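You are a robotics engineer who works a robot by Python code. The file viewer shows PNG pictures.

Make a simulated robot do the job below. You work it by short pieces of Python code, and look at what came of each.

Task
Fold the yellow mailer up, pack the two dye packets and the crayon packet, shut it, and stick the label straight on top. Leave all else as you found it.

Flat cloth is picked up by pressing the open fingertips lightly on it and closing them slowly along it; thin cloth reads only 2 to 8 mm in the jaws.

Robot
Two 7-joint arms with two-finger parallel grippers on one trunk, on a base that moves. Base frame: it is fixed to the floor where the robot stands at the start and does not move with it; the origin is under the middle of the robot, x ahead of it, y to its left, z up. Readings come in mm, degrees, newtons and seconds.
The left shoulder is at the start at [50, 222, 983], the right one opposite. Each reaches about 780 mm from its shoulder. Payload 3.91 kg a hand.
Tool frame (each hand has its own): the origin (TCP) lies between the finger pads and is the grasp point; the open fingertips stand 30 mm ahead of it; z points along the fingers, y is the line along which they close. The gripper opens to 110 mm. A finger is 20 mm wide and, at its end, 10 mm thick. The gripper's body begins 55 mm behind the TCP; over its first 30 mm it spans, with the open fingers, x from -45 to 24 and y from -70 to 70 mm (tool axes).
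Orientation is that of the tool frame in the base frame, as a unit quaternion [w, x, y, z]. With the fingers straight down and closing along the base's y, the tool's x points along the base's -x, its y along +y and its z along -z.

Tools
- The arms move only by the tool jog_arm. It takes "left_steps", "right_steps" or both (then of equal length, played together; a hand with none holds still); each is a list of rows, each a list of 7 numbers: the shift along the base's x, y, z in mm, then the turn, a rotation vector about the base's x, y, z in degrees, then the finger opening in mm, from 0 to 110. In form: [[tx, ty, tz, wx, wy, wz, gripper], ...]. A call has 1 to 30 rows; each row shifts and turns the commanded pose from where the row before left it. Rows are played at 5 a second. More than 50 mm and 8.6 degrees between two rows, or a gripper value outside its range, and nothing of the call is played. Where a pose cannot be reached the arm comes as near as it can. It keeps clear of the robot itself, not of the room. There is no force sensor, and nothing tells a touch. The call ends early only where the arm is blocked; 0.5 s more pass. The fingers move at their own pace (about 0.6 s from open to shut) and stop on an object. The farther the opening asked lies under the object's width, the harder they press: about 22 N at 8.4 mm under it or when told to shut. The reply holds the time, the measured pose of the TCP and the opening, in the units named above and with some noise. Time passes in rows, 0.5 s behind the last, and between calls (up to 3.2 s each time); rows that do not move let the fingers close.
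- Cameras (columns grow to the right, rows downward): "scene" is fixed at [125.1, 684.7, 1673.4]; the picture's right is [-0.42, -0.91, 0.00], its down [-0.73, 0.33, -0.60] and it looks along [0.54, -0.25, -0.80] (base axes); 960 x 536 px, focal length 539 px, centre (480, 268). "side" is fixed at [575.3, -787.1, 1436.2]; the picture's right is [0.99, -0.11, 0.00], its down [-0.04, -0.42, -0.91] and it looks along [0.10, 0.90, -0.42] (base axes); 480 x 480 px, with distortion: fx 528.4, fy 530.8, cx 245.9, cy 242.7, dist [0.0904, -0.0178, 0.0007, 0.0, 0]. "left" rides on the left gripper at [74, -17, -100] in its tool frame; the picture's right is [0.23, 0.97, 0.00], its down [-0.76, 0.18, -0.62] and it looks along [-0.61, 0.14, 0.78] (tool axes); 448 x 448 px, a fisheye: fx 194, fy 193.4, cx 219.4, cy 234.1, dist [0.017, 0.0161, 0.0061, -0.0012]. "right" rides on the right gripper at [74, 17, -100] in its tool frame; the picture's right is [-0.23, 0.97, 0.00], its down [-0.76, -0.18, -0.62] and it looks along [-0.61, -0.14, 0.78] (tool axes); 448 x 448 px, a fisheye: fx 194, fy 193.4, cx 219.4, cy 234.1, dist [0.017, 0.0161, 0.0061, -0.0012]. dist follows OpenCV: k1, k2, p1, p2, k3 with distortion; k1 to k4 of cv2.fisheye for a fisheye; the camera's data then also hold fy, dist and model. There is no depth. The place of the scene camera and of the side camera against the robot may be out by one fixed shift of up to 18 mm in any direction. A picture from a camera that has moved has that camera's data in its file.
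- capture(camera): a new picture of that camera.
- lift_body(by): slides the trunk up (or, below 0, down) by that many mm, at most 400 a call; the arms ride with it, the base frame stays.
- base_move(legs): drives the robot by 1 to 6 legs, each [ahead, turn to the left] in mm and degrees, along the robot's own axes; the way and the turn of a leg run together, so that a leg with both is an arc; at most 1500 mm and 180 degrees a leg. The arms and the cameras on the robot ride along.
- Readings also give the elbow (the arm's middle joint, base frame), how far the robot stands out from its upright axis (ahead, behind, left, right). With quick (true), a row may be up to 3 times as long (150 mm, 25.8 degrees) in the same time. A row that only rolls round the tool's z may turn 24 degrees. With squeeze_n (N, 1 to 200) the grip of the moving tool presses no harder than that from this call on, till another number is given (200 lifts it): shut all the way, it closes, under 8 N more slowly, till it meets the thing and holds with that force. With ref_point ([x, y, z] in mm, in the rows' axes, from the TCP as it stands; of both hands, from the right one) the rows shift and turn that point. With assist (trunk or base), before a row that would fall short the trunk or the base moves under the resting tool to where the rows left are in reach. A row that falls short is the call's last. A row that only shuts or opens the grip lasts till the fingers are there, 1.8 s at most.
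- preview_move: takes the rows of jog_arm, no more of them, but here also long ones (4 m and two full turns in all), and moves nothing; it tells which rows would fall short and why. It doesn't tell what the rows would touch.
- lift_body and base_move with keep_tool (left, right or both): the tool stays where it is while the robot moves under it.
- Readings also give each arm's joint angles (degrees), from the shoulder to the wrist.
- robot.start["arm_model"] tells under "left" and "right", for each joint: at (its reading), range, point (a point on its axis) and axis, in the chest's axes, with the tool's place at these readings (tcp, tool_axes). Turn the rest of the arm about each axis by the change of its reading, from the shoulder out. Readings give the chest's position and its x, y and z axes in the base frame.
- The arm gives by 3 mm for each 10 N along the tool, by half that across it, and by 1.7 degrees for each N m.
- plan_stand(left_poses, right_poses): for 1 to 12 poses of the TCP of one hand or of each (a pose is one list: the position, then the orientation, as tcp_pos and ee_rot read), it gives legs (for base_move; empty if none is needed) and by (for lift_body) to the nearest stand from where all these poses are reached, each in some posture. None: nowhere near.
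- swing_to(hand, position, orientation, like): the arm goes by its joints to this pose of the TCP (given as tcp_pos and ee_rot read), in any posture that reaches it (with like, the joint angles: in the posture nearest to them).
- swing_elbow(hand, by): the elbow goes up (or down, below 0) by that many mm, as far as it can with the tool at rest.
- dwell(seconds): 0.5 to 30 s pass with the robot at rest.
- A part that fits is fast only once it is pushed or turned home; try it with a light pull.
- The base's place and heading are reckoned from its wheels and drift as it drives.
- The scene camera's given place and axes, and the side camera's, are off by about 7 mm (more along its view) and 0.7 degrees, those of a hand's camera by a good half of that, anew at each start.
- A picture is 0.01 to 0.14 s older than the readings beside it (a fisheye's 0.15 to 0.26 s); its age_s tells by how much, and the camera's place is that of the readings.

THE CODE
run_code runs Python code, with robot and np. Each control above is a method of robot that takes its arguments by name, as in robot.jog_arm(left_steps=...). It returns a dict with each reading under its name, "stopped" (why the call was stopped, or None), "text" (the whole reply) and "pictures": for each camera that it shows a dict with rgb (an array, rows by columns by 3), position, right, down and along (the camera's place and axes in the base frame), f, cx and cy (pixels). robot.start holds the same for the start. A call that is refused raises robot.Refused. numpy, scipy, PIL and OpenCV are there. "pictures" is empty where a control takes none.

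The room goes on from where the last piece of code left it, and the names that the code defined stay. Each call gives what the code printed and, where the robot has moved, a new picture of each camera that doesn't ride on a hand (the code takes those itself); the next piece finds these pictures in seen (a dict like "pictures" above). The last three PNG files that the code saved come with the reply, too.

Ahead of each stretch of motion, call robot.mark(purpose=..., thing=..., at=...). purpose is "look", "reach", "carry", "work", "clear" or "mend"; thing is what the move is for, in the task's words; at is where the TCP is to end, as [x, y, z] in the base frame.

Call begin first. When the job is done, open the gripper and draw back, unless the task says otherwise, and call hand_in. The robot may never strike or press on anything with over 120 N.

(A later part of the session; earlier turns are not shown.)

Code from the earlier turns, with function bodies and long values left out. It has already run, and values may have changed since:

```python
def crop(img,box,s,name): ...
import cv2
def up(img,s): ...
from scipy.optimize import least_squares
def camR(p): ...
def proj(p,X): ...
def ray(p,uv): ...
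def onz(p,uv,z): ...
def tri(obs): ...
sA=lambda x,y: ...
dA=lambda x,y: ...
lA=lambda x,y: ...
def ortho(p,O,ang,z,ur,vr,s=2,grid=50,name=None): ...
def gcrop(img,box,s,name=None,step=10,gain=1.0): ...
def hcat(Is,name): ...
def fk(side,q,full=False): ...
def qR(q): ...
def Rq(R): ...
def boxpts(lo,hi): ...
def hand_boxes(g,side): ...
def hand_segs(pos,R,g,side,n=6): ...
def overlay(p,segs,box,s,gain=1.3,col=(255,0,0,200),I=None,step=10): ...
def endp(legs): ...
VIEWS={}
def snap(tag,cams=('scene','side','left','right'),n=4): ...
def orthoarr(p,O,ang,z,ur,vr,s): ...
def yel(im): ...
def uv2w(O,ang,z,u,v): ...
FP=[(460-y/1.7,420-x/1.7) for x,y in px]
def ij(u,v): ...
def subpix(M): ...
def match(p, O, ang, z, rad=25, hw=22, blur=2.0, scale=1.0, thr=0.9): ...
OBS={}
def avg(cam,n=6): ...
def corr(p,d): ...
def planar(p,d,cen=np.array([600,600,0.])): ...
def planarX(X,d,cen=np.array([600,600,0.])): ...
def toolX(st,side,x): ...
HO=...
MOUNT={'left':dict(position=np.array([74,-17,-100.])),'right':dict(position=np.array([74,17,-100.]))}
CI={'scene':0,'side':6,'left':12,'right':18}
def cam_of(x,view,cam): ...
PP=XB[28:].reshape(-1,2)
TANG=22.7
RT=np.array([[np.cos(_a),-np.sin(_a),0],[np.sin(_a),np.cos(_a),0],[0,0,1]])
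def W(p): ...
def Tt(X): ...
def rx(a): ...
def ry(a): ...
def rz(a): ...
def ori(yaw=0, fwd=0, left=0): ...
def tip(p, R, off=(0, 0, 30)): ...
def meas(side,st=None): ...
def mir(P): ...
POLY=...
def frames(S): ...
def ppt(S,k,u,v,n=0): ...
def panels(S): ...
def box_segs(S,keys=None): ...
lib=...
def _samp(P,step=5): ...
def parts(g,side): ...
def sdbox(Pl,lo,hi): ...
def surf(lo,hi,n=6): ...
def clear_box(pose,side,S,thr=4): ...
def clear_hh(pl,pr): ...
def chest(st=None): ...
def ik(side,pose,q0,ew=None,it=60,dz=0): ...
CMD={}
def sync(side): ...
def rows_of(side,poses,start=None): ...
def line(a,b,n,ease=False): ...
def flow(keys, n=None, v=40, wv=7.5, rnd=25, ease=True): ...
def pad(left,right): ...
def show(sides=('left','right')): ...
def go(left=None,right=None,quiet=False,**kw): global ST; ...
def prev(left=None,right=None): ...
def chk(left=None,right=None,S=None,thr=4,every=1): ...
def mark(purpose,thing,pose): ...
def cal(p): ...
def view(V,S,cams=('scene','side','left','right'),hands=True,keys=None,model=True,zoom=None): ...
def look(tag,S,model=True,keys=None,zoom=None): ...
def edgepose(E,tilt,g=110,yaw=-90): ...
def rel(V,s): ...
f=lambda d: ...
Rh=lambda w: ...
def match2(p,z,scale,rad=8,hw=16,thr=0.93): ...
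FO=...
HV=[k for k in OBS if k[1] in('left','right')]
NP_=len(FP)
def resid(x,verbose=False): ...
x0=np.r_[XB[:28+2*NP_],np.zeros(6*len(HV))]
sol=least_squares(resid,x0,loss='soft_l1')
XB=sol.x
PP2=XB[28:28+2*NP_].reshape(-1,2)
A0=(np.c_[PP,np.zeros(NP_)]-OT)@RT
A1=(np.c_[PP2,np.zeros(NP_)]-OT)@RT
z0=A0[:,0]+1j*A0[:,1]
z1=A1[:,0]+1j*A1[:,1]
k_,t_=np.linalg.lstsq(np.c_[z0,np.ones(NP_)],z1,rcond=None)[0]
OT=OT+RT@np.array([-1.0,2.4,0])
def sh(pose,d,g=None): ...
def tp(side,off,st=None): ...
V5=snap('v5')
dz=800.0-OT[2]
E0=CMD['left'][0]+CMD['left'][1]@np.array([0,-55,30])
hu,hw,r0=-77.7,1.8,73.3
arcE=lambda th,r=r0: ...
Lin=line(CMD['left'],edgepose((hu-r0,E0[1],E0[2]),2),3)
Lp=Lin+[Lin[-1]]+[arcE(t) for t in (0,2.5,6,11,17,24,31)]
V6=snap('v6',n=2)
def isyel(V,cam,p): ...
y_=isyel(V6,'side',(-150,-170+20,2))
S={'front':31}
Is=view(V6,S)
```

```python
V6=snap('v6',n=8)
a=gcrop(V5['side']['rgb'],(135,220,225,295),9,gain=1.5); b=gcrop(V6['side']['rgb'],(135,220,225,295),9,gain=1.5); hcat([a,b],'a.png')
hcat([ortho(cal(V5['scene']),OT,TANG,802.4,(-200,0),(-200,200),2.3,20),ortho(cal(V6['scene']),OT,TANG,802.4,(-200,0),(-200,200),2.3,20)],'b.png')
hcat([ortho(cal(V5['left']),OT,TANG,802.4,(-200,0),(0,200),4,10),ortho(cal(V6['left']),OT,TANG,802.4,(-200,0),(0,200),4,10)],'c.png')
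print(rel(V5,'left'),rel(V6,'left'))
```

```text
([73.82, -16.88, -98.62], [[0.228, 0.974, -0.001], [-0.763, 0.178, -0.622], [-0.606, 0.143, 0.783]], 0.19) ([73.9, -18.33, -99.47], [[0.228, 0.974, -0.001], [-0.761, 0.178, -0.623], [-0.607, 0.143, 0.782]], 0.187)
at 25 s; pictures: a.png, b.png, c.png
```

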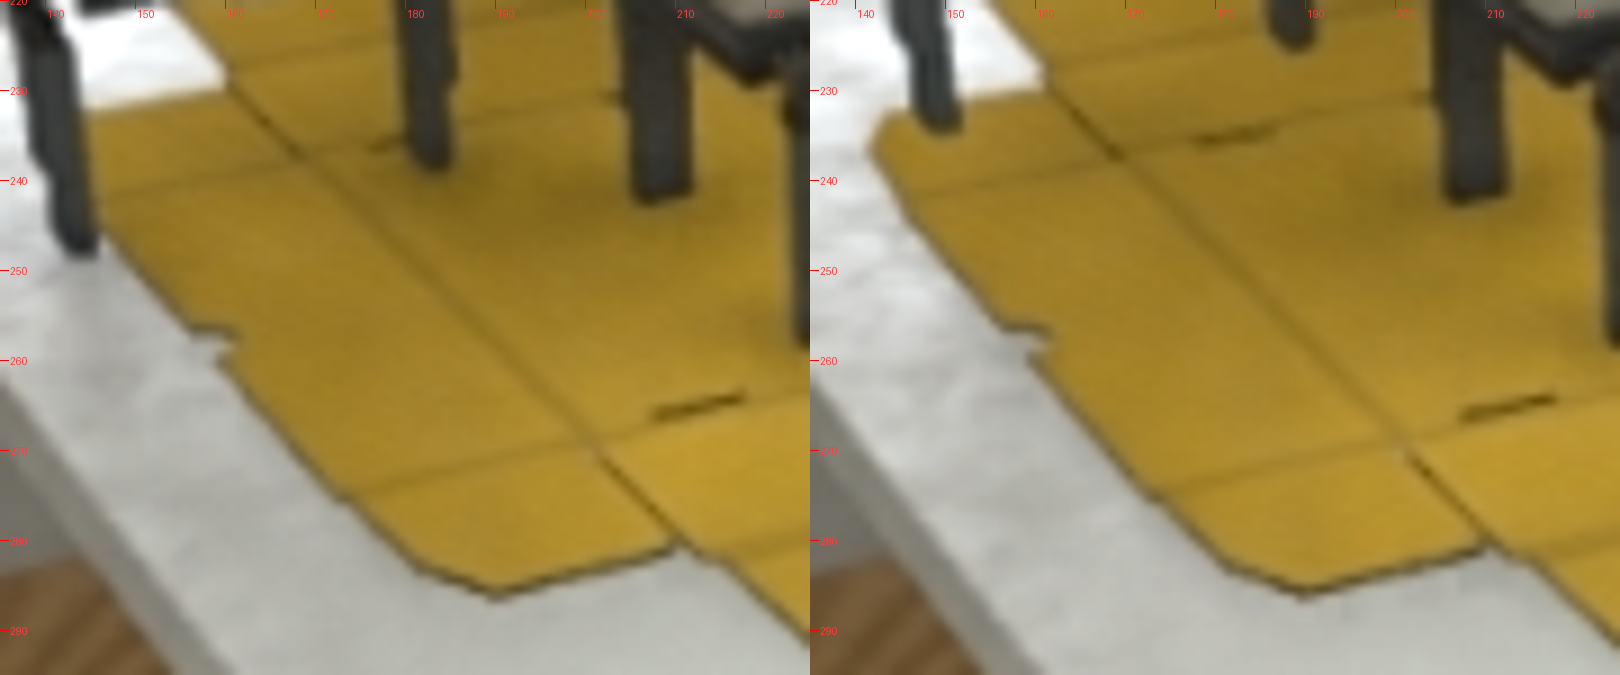

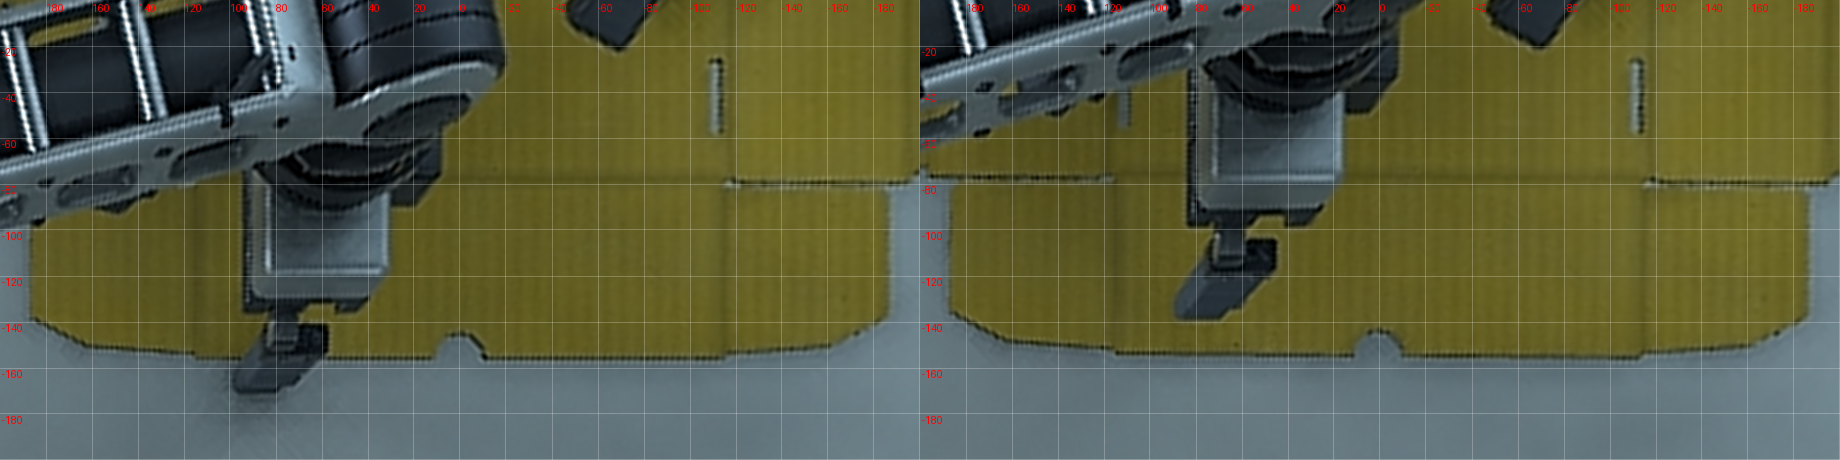

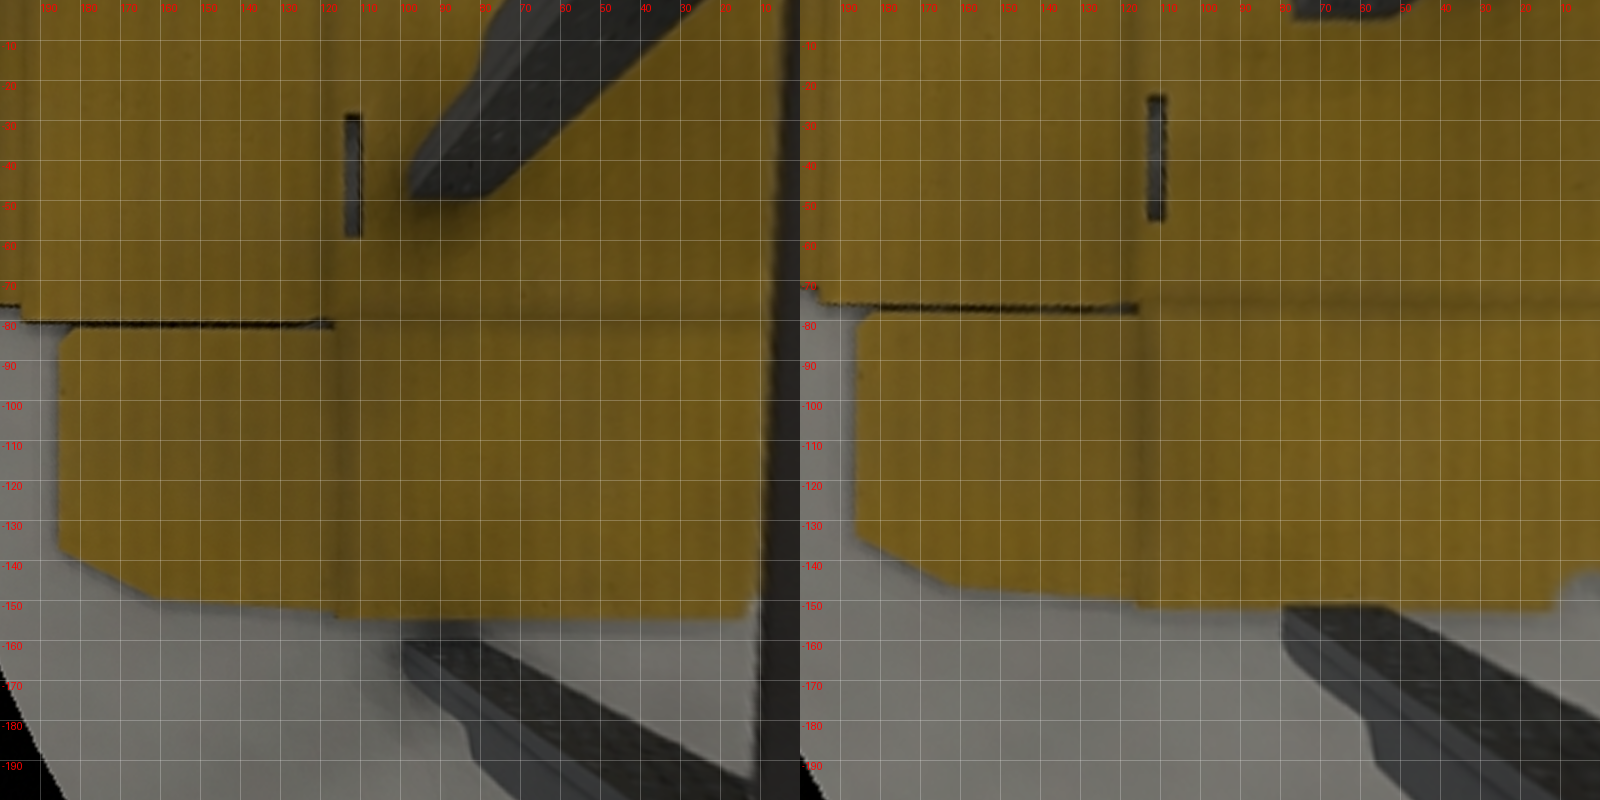

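```python
S={'yaw':-0.6,'u':0.6,'v':1.0}
mark('mend','yellow mailer front wall',edgepose((-152,78,6),2))
Lp=flow([CMD['left'],edgepose((-160,78,14),2),edgepose((-160,78,-1.0),2)],n=6,rnd=8)
go(Lp,line(CMD['right'],sh(CMD['right'],(0,0,-3.5)),3),quiet=True); print('E',tp('left',(0,-55,30))); show()
Va=snap('v7a',n=3)
Lp=line(CMD['left'],edgepose((-149.5,78,-0.8),2),3)
go(Lp,quiet=True); print('E',tp('left',(0,-55,30))); show()
Vb=snap('v7b',n=3)
Lp=line(CMD['left'],edgepose((-149.3,78,7),2),3)
go(Lp,quiet=True); print('E',tp('left',(0,-55,30))); show()
Vc=snap('v7c',n=3)
hcat([gcrop(V['left']['rgb'],(110,110,190,270),7,gain=1.6) for V in (Va,Vb,Vc)],'a.png')
hcat([gcrop(V['side']['rgb'],(135,220,215,295),8,gain=1.5) for V in (Va,Vb,Vc)],'b.png')
```

```text
E [-160.3   78.    -0.1]
left tcp [-106.3   78.1   31.7] err [-0.2  0.1  0.8] rot err [-0.1  0.1  0. ] g 110.1 q [63, 37, -81, 114, 66, -91, -13] elb [-192.  357.  220.]
right tcp [ 12.4 -31.2  32.6] err [1.4 1.2 8.4] rot err [ 0.1 -0.6 -0.2] g 109.7 q [77, 6, -91, 67, 79, -82, 59] elb [-154. -264.  266.]
E [-153.5   80.5    0.9]
left tcp [-99.3  80.4  32.2] err [-3.7  2.4  1.1] rot err [-0.   0.6 -0.1] g 110.1 q [63, 36, -80, 112, 66, -91, -14] elb [-189.  353.  222.]
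right tcp [ 12.5 -31.4  32.6] err [1.5 1.  8.4] rot err [-0.  -0.6 -0.3] g 109.7 q [77, 6, -91, 67, 79, -82, 59] elb [-154. -264.  266.]
E [-151.5   80.     6.4]
left tcp [-97.2  79.3  37.7] err [-1.8  1.3 -1.2] rot err [ 0.2  0.6 -0.6] g 110.1 q [64, 36, -80, 112, 67, -92, -14] elb [-189.  353.  222.]
right tcp [ 12.7 -31.6  32.6] err [1.7 0.8 8.4] rot err [-0.  -0.6 -0.3] g 109.6 q [77, 6, -91, 67, 79, -82, 59] elb [-154. -264.  266.]
at 28 s; pictures: scene, side, a.png, b.png
```

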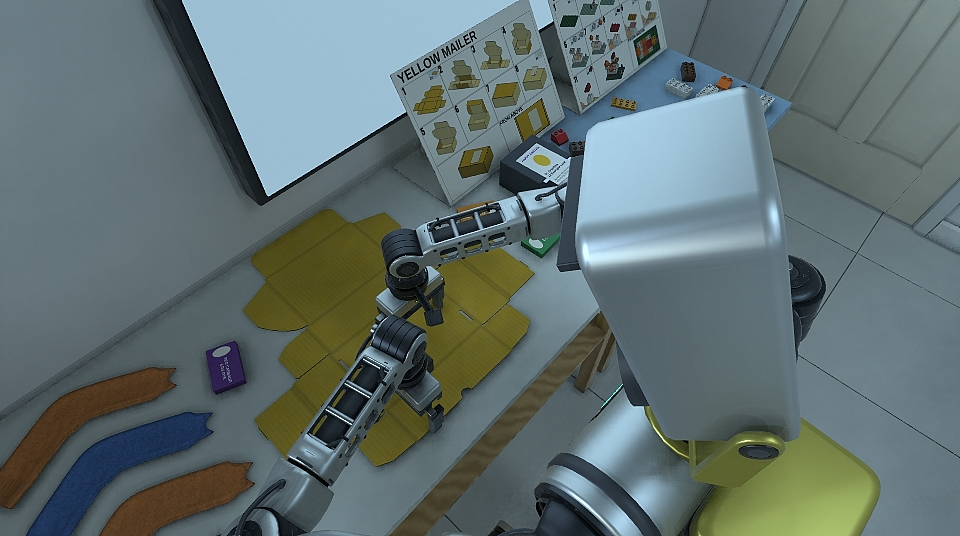

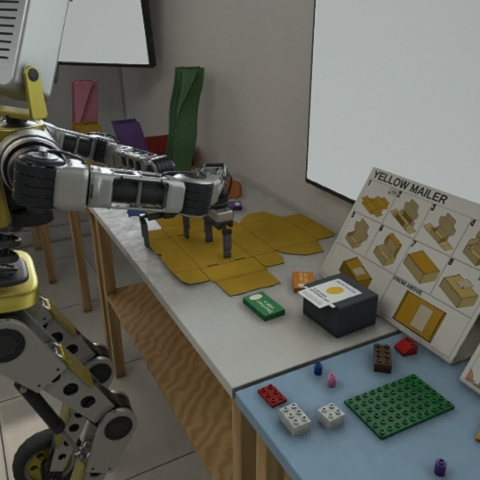

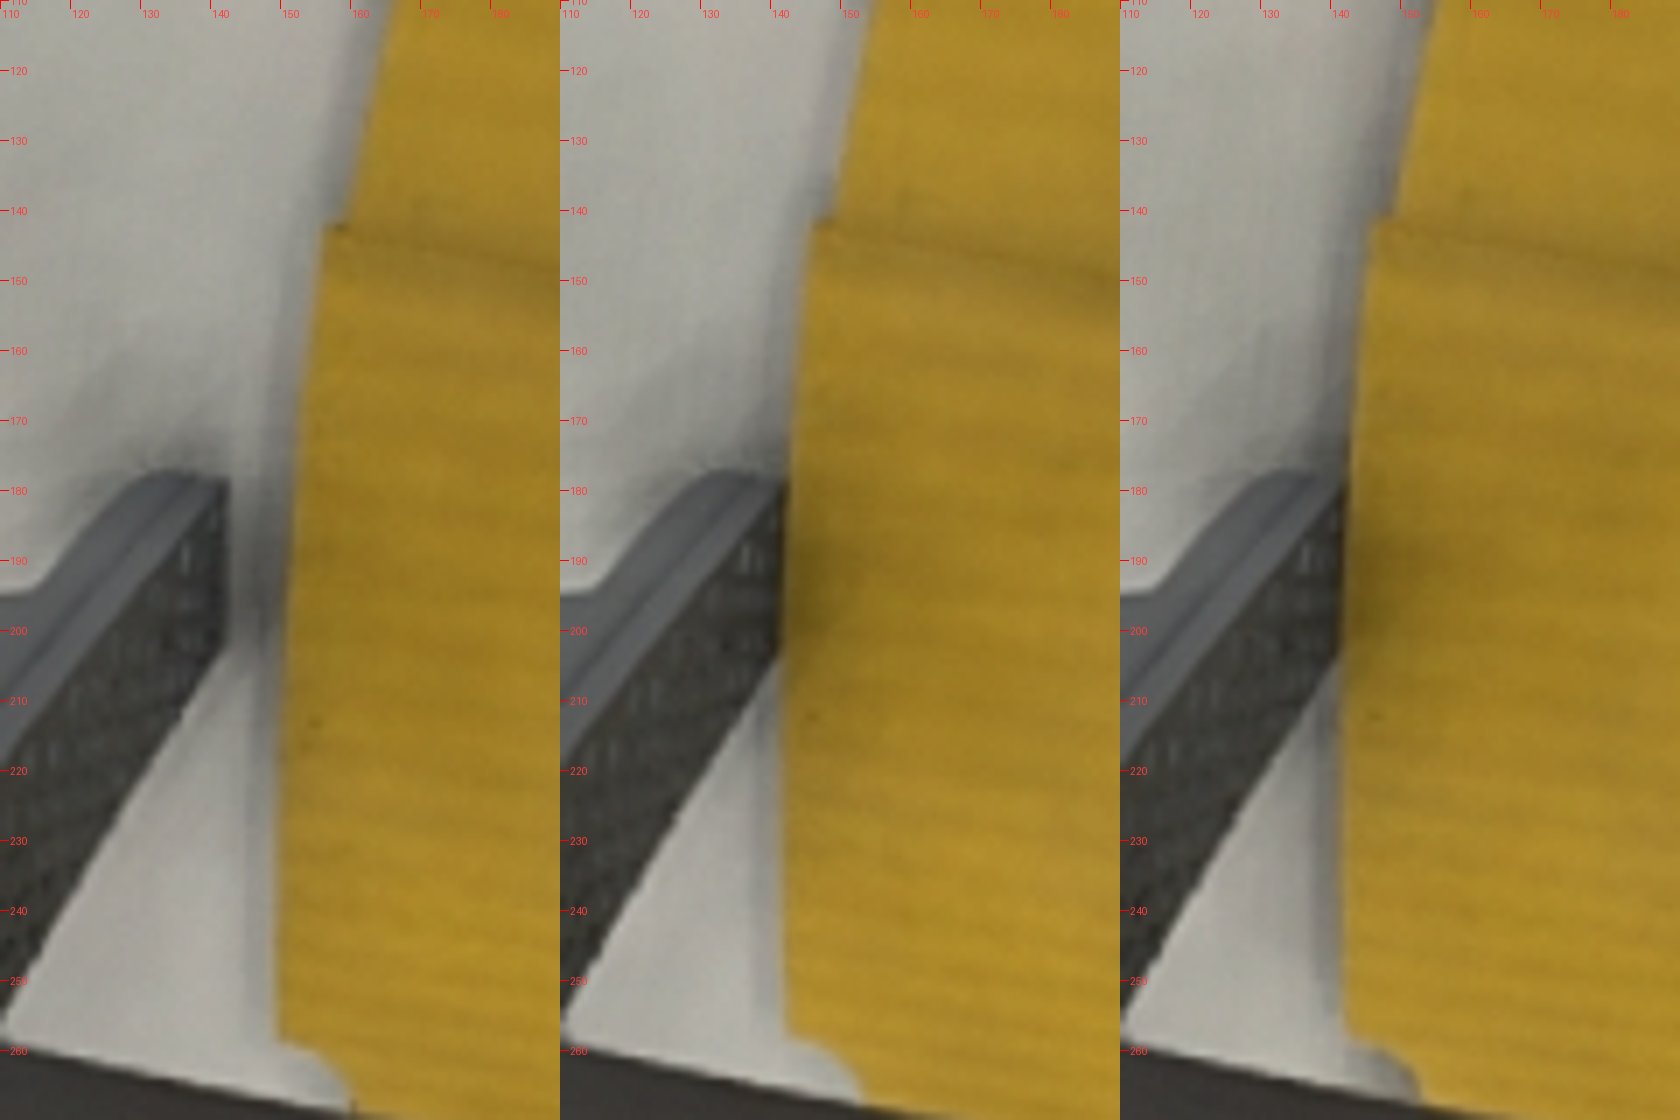

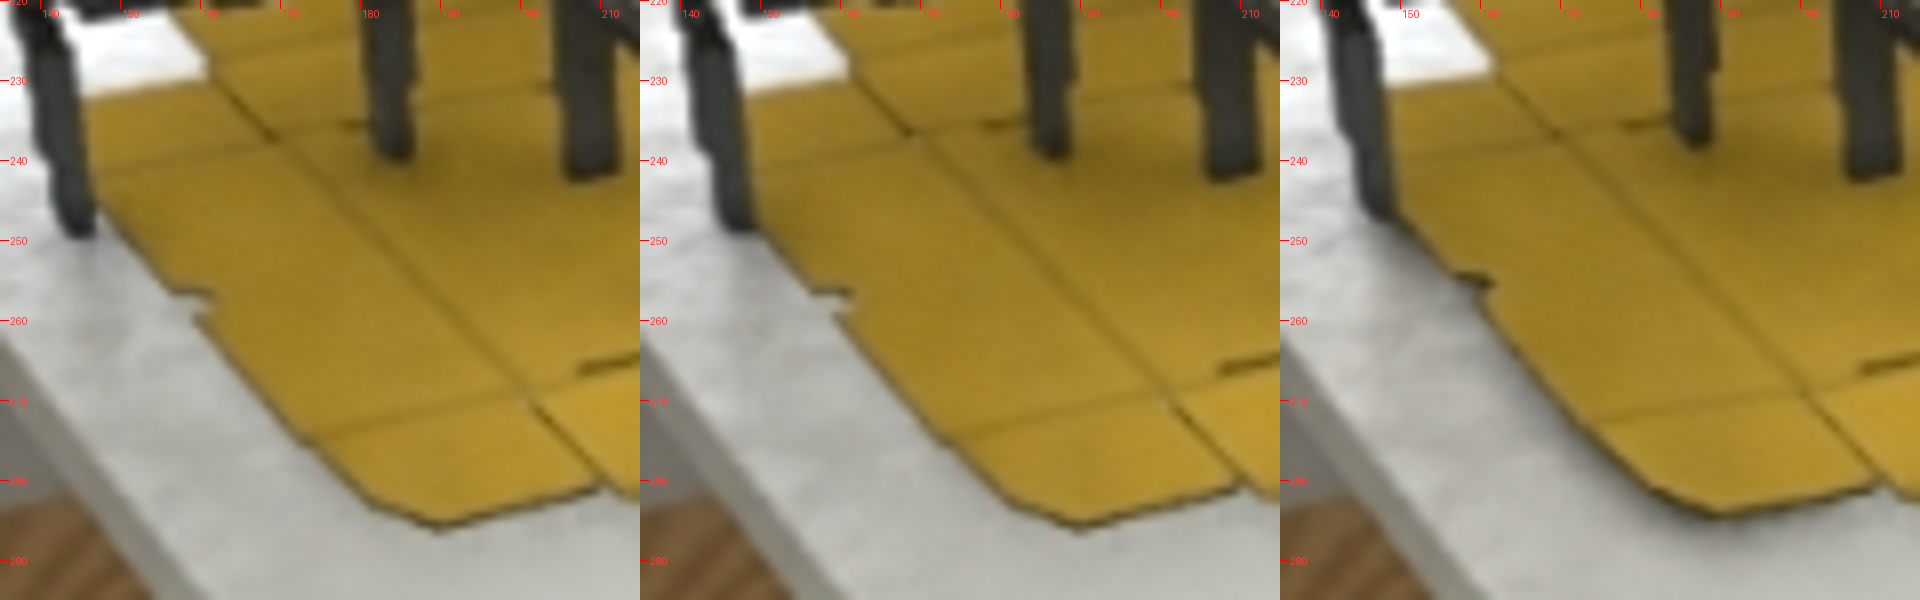

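```python
hu,hw=-74.5,1.5
arcE=lambda th,r:edgepose((hu-r*np.cos(np.radians(th)),78.5,hw+r*np.sin(np.radians(th))),2)
Lp=[arcE(t,r) for t,r in ((7,74.4),(11,73.8),(16,73.2),(22,72.6),(28,72.1),(35,71.7),(41,71.6),(45,71.6))]
mark('work','yellow mailer front wall',arcE(112,72))
go(Lp,quiet=True); E=tp('left',(0,-55,30)); print('E',E,'r',np.hypot(E[0]-hu,E[2]-hw)); show()
S.update(front=45,yaw=-1.2,u=1.5)
V=look('v8',S)
```

```text
E [-125.6   78.3   51.6] r 71.53556489059365
left tcp [-71.7  78.4  83.5] err [-0.5 -0.1 -0.5] rot err [-0.2 -0.  -0. ] g 110.1 q [69, 35, -76, 109, 72, -96, -17] elb [-175.  351.  244.]
right tcp [ 12.2 -31.6  32.4] err [1.2 0.8 8.2] rot err [-0.  -0.6 -0.3] g 109.6 q [77, 6, -91, 67, 79, -82, 59] elb [-154. -264.  266.]
at 30 s; pictures: scene, side, a.png, b.png
```

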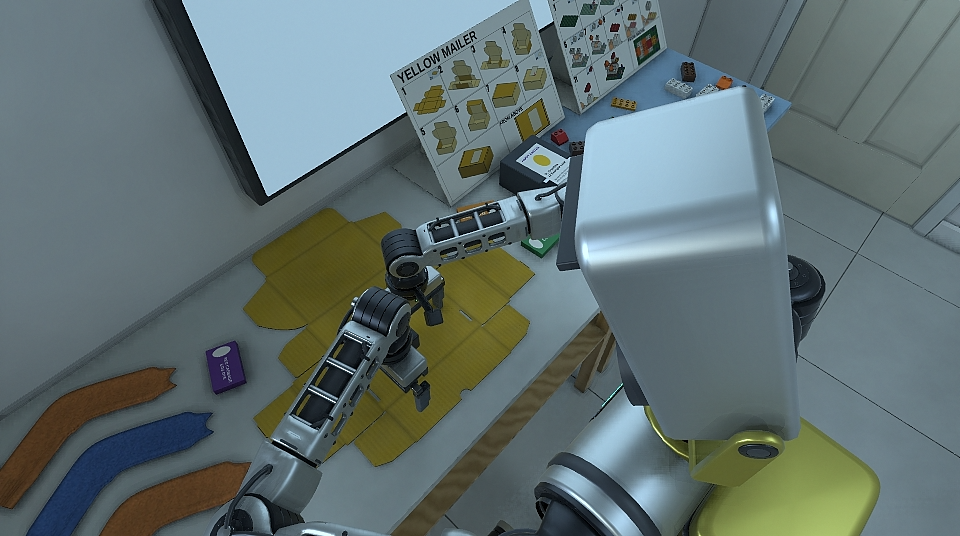

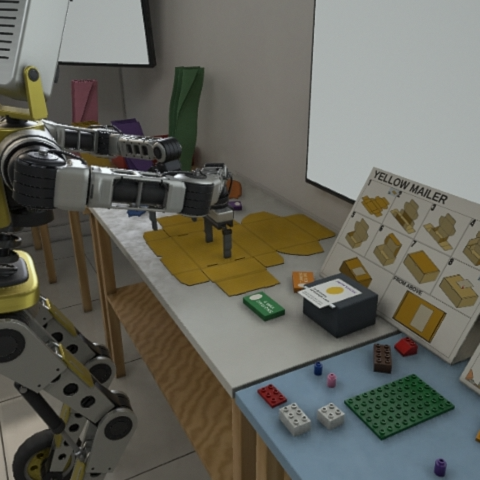

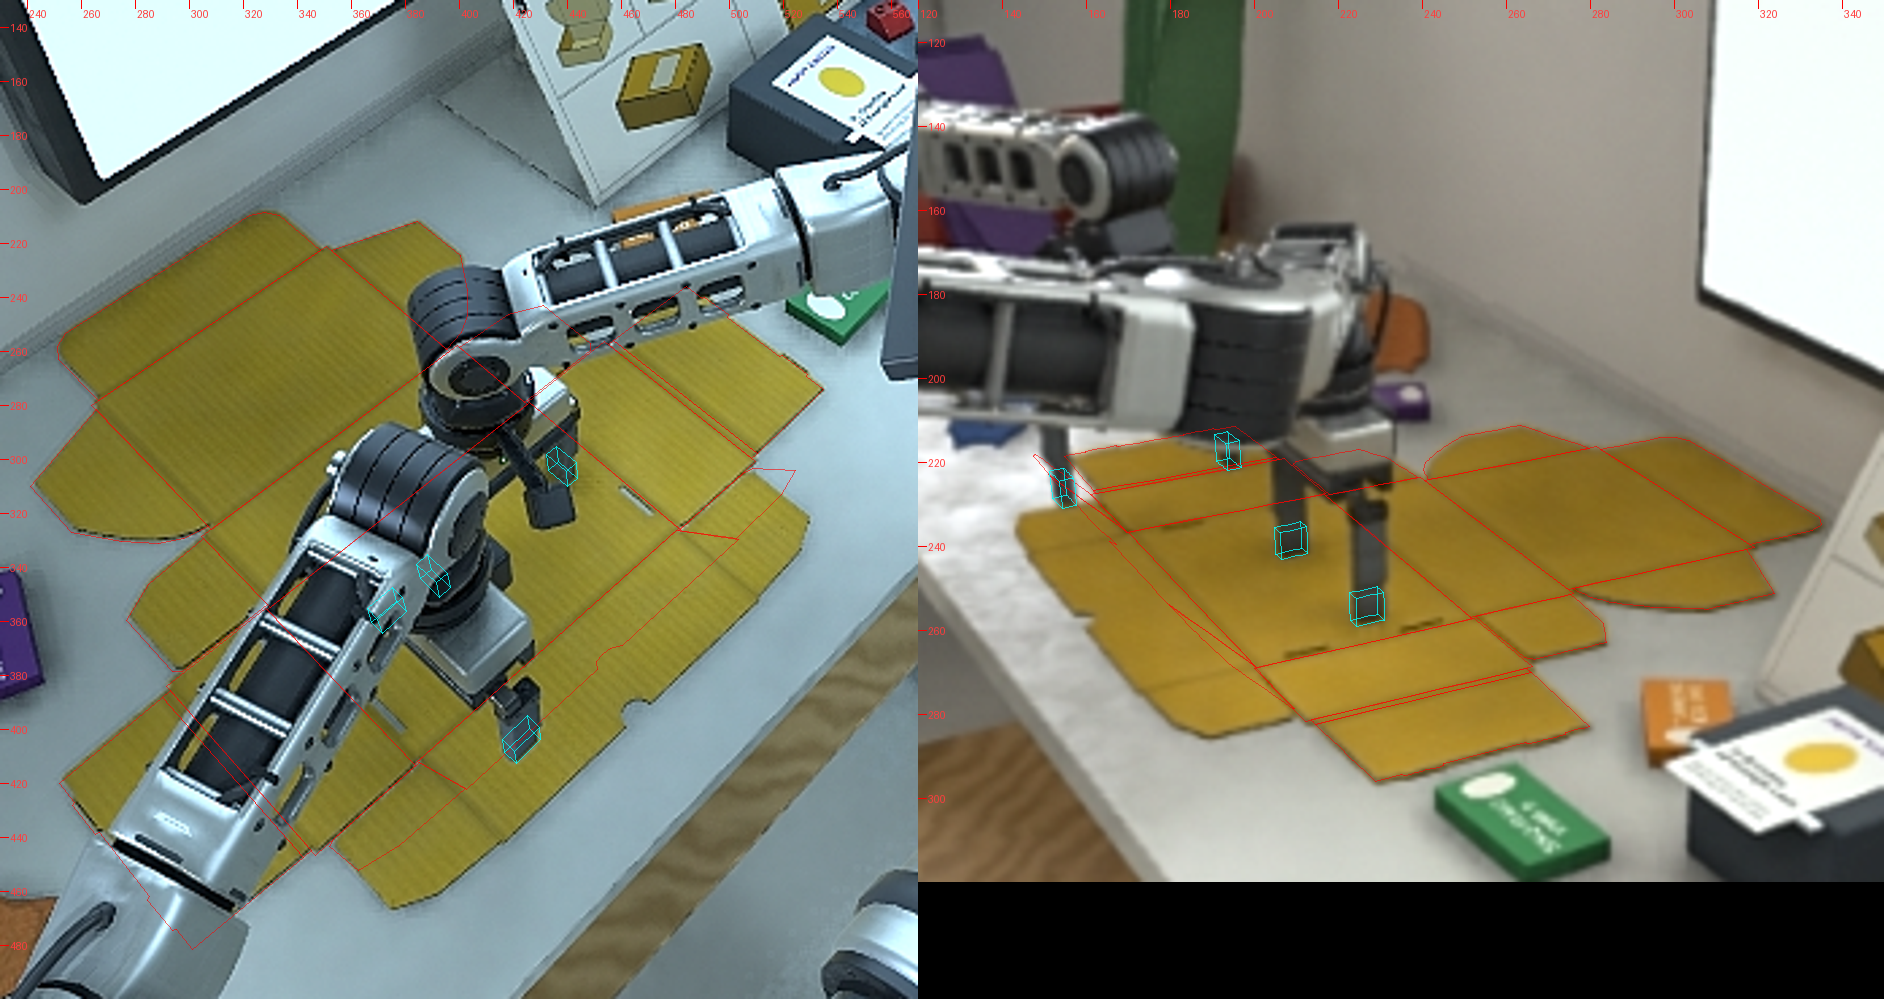

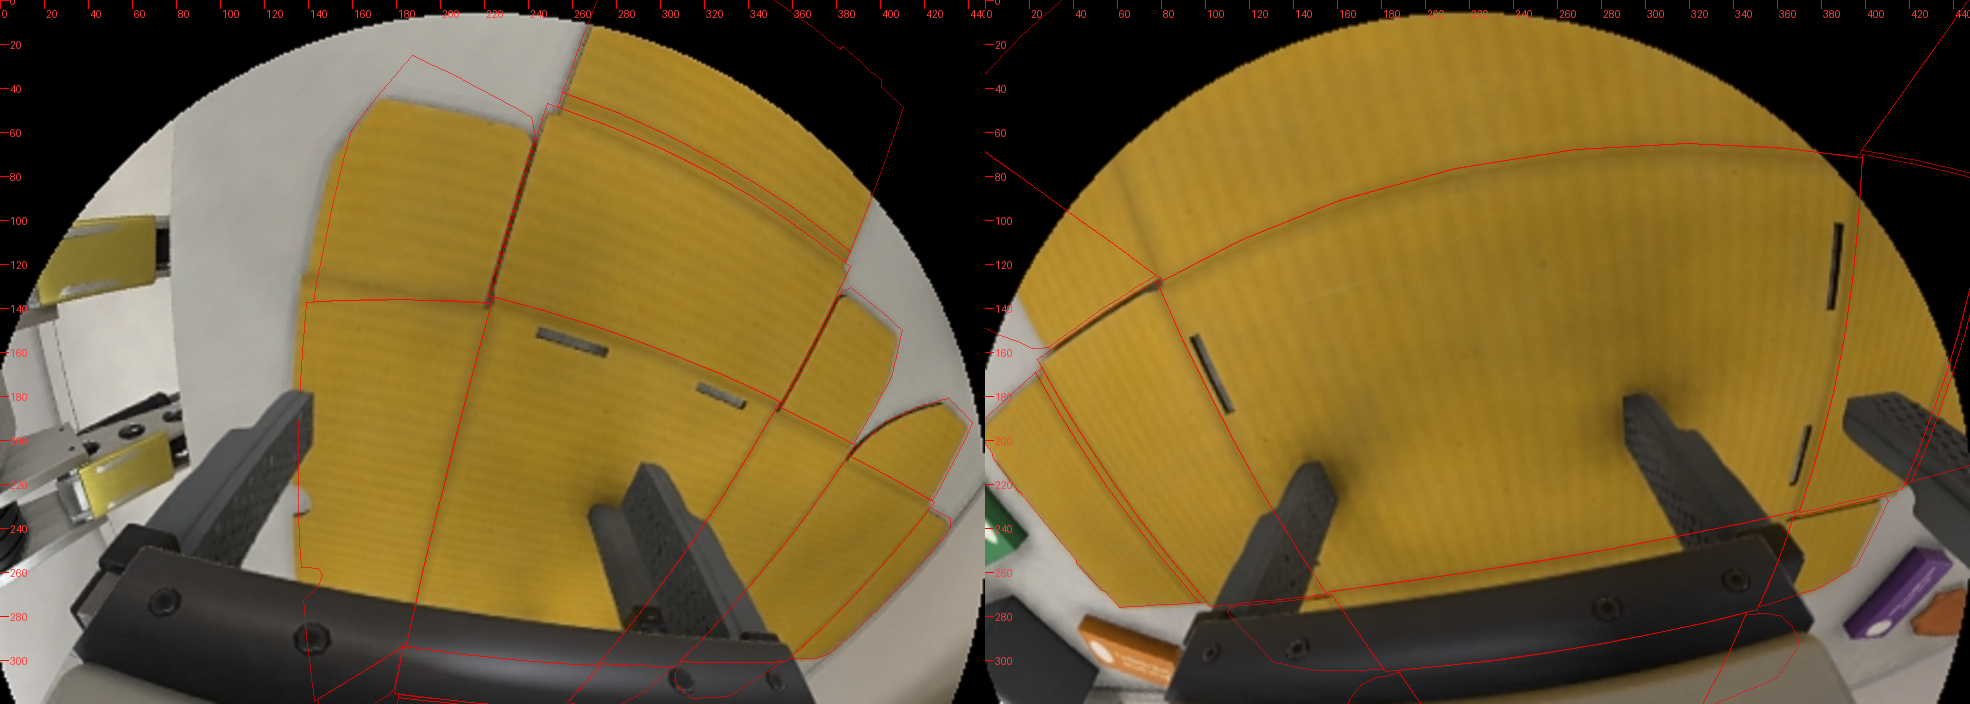

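```python
lib4=r'''
from scipy.ndimage import map_coordinates, gaussian_filter
def edge_samples(keys=None,step=7,creases=False):
    out=[]
    for k,P in POLY.items():
        if keys and k not in keys: continue
        P=np.array(P,float)
        for i in range(len(P)):
            a,b=P[i],P[(i+1)%len(P)]; L=np.linalg.norm(b-a)
            if L<9: continue
            t=(b-a)/L; nrm=np.array([t[1],-t[0]]); mid=(a+b)/2
            if cv2.pointPolygonTest(P.astype(np.float32),tuple(map(float,mid+nrm*0.5)),False)>0: nrm=-nrm
            for s in np.arange(3,L-2,step):
                q=a+t*s; o=q+nrm*0.6
                cr=any(cv2.pointPolygonTest(np.array(P2,np.float32),tuple(map(float,o)),False)>0 for k2,P2 in POLY.items() if k2!=k)
                if cr and not creases: continue
                out.append((k,q,t,cr))
    return out
def visible(X,o,S,st,own):
    F=frames(S); vis=np.ones(len(X),bool); D=X-o
    for k,P in POLY.items():
        R,t=F[k]; ol=R.T@(o-t); Dl=D@R; lam=-ol[2]/(Dl[:,2]+1e-9); H=ol[:2]+Dl[:,:2]*lam[:,None]
        dist=(1-lam)*np.linalg.norm(D,axis=1); Pf=np.array(P,np.float32)
        for i in np.where((lam>0)&(dist>4)&(own!=k))[0]:
            if cv2.pointPolygonTest(Pf,(float(H[i,0]),float(H[i,1])),True)>-2: vis[i]=False
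    ts=np.linspace(0.0,1,140)
    for sd in ('left','right'):
        p,R,g=meas(sd,st); Y=(o+D[:,None,:]*ts[None,:,None]).reshape(-1,3); Yl=(Y-p)@R; near=np.linalg.norm(o-p)<160
        d=np.min([sdbox(Yl,lo,hi) for n,(lo,hi) in parts(g,sd).items() if not(near and n in('cam','flange','wrist'))],0)
        wr=p-190*R[:,2]; el=Tt(st[sd+'_elbow']); shd=Tt(np.array(st['chest position'])+np.array(st['chest axes']).T@[50,222 if sd=='left' else -222,0])
        if not near:
            for a,b,rad in ((wr,el,52),(el,shd,62)):
                u=np.clip((Y-a)@(b-a)/((b-a)@(b-a)),0,1); d=np.minimum(d,np.linalg.norm(Y-a-u[:,None]*(b-a),axis=1)-rad)
        vis&=d.reshape(len(X),-1).min(1)>3
    return vis
def fit(V,S,free,cams=('scene','side'),keys=None,rng=(6,4,2.5,1.5),creases=False,prior=None,verbose=True):
    S=dict(S); ES=edge_samples(keys,creases=creases); own=np.array([e[0] for e in ES]); Q=np.array([[*e[1],0] for e in ES]); Tn=np.array([[*e[2],0] for e in ES])
    def pts(S):
        F=frames(S); X=np.zeros_like(Q); T=np.zeros_like(Q)
        for k in set(own): m=own==k; X[m]=Q[m]@F[k][0].T+F[k][1]; T[m]=Tn[m]@F[k][0].T
        return X,T
    C={c_:cal(V[c_]) for c_ in cams}; IM={}
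    for c_ in cams:
        im=V[c_]['rgb'].astype(float); IM[c_]=np.stack([gaussian_filter(x,0.7) for x in (((im[...,0]+im[...,1])/2-im[...,2]),im.mean(2)*0.6)],0)
    for k_ in rng:
        X,T=pts(S); obs=[]
        for c_ in cams:
            p=C[c_]; vis=visible(X,Tt(p['position']),S,V['st'],own); q=proj(p,W(X)); d=proj(p,W(X+T))-q; d/=np.linalg.norm(d,axis=1)[:,None]+1e-9; n=np.c_[-d[:,1],d[:,0]]
            hh,ww=IM[c_].shape[1:]; vis&=(q[:,0]>8)&(q[:,1]>8)&(q[:,0]<ww-8)&(q[:,1]<hh-8)
            if c_ in('left','right'): vis&=np.hypot(q[:,0]-p['cx'],q[:,1]-p['cy'])<215
            kk=k_*(1.6 if c_ in('left','right') else 1); ss=np.arange(-kk-0.5,kk+0.51,0.25); idx=np.where(vis)[0]
            if not len(idx): continue
            Z=q[idx,None,:]+n[idx,None,:]*ss[None,:,None]-0.5
            pr=np.stack([map_coordinates(ch,[Z[...,1],Z[...,0]],order=1) for ch in IM[c_]],0); g=np.sqrt(((pr[...,4:]-pr[...,:-4])**2).sum(0)); j=g.argmax(1); gm=g.max(1)
            ok=(gm>2.5)&(j>0)&(j<g.shape[1]-1); off=ss[2:-2][j]
            obs.append((c_,idx[ok],n[idx[ok]],(q[idx]*n[idx]).sum(1)[ok]+off[ok]))
        x0=np.array([S.get(f,0) for f in free],float)
        def f(x):
            X,_=pts({**S,**dict(zip(free,x))})
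            return np.concatenate([((proj(C[c_],W(X[i]))*n).sum(1)-t)/(1.6 if c_ in('left','right') else 1) for c_,i,n,t in obs]+[(x-x0)*0.02])
        s=least_squares(f,x0,loss='cauchy',f_scale=0.6); S.update({a:round(float(b),2) for a,b in zip(free,s.x)})
    if verbose: print({a:round(S[a],1) for a in free},'n',[(o[0],len(o[1])) for o in obs],'med',np.median(np.abs(s.fun)).round(2))
    return S
'''
exec(lib4)
exec(lib[lib.index('def frames'):lib.index('def ppt')].replace('0.75+','1.3+'))
for t in ('v5','v6','v7a','v7b','v7c','v8'):
    print(t,end=' '); Sx=fit(VIEWS[t],{'yaw':-0.6},['u','v','yaw','front'])
S=fit(VIEWS['v8'],{'yaw':-1.2},['u','v','yaw'],cams=('scene','side','left','right'))
fit(VIEWS['v8'],S,['u','v','yaw','w'],cams=('left',));fit(VIEWS['v8'],S,['u','v','yaw','w'],cams=('right',));
```

```text
v5 {'u': -1.1, 'v': -0.1, 'yaw': -0.1, 'front': -0.8} n [('scene', 225), ('side', 275)] med 0.27
v6 {'u': 0.1, 'v': -0.7, 'yaw': -0.5, 'front': -0.7} n [('scene', 222), ('side', 292)] med 0.26
v7a {'u': 0.0, 'v': -0.6, 'yaw': -0.5, 'front': -0.5} n [('scene', 221), ('side', 272)] med 0.27
v7b {'u': 0.4, 'v': -0.8, 'yaw': -0.7, 'front': -0.6} n [('scene', 227), ('side', 269)] med 0.27
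v7c {'u': 1.1, 'v': -1.0, 'yaw': -0.9, 'front': 4.5} n [('scene', 223), ('side', 274)] med 0.26
v8 {'u': 2.1, 'v': -1.0, 'yaw': -1.4, 'front': -0.9} n [('scene', 221), ('side', 288)] med 0.26
{'u': 2.1, 'v': -1.7, 'yaw': -1.3} n [('scene', 219), ('side', 291), ('left', 146), ('right', 66)] med 0.4
{'u': 2.4, 'v': -2.7, 'yaw': -1.4, 'w': -1.7} n [('left', 154)] med 0.11
{'u': 4.7, 'v': -0.9, 'yaw': -1.6, 'w': -1.4} n [('right', 65)] med 0.17
at 30 s; pictures: none, as the robot has not moved
```

```python
def cal(p): 
    cam=p['cam']; q=corr(p,XB[CI[cam]:CI[cam]+6])
    q=planar(q,XB[24:27]) if cam in ('scene','side') else q
    q['position']=q['position']+[0,0,2.0]; return q
pR,RR,_=CMD['right']
R1=(pR+[0,0,4],RR,110); R2=(pR+[-84,1.5,4],rz(1.4)@RR,110)
Rp=line(CMD['right'],R1,2)+flow([R1,R2],n=8)
Lw=edgepose((-241,88,12),18)
Lp=flow([CMD['left'],edgepose((-215,88,50),12),Lw],n=10)
chk(Lp,Rp,None,every=3); prev(Lp,Rp)
mark('work','yellow mailer',R2)
go(Lp,Rp)
V=snap('v9'); S=fit(V,{'u':-82,'v':0,'yaw':0},['u','v','yaw'],cams=('scene','side','left','right'))
Is=view(V,S); hcat(Is[:2],'a.png'); hcat(Is[2:],'b.png')
```

```text
left 10 rows; max step 16.4 2.1
right 10 rows; max step 12.5 0.2
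0 (24.0, 'wrist/wrist')  
3 (34.9, 'side/cam')  
6 (40.0, 'side/cam')  
9 (41.0, 'side/cam')  
every row is in reach
["left joints allow a turn about the tool's z of: [230.0, -180.0]", "right joints allow a turn about the tool's z of: [100.0, -240.0]"]
t 32.8 chest [-483.  -18.  332.]
left tcp [-197.1   86.2   58.4] err [ 0.9 -1.8  0.9] rot err [-0.   0.2  0.2] g 110.1 q [59, 40, -88, 143, 44, -101, 10] elb [-207.  369.  208.]
right tcp [-69.3 -30.8  32.3] err [3.7 0.1 4.1] rot err [ 0.1 -0.9 -0.1] g 109.6 q [76, 14, -94, 91, 75, -83, 75] elb [-160. -304.  262.]
{'u': -73.0, 'v': -0.2, 'yaw': -1.8} n [('scene', 39), ('side', 96), ('left', 46), ('right', 19)] med 0.51
at 33 s; pictures: scene, side, a.png, b.png
```

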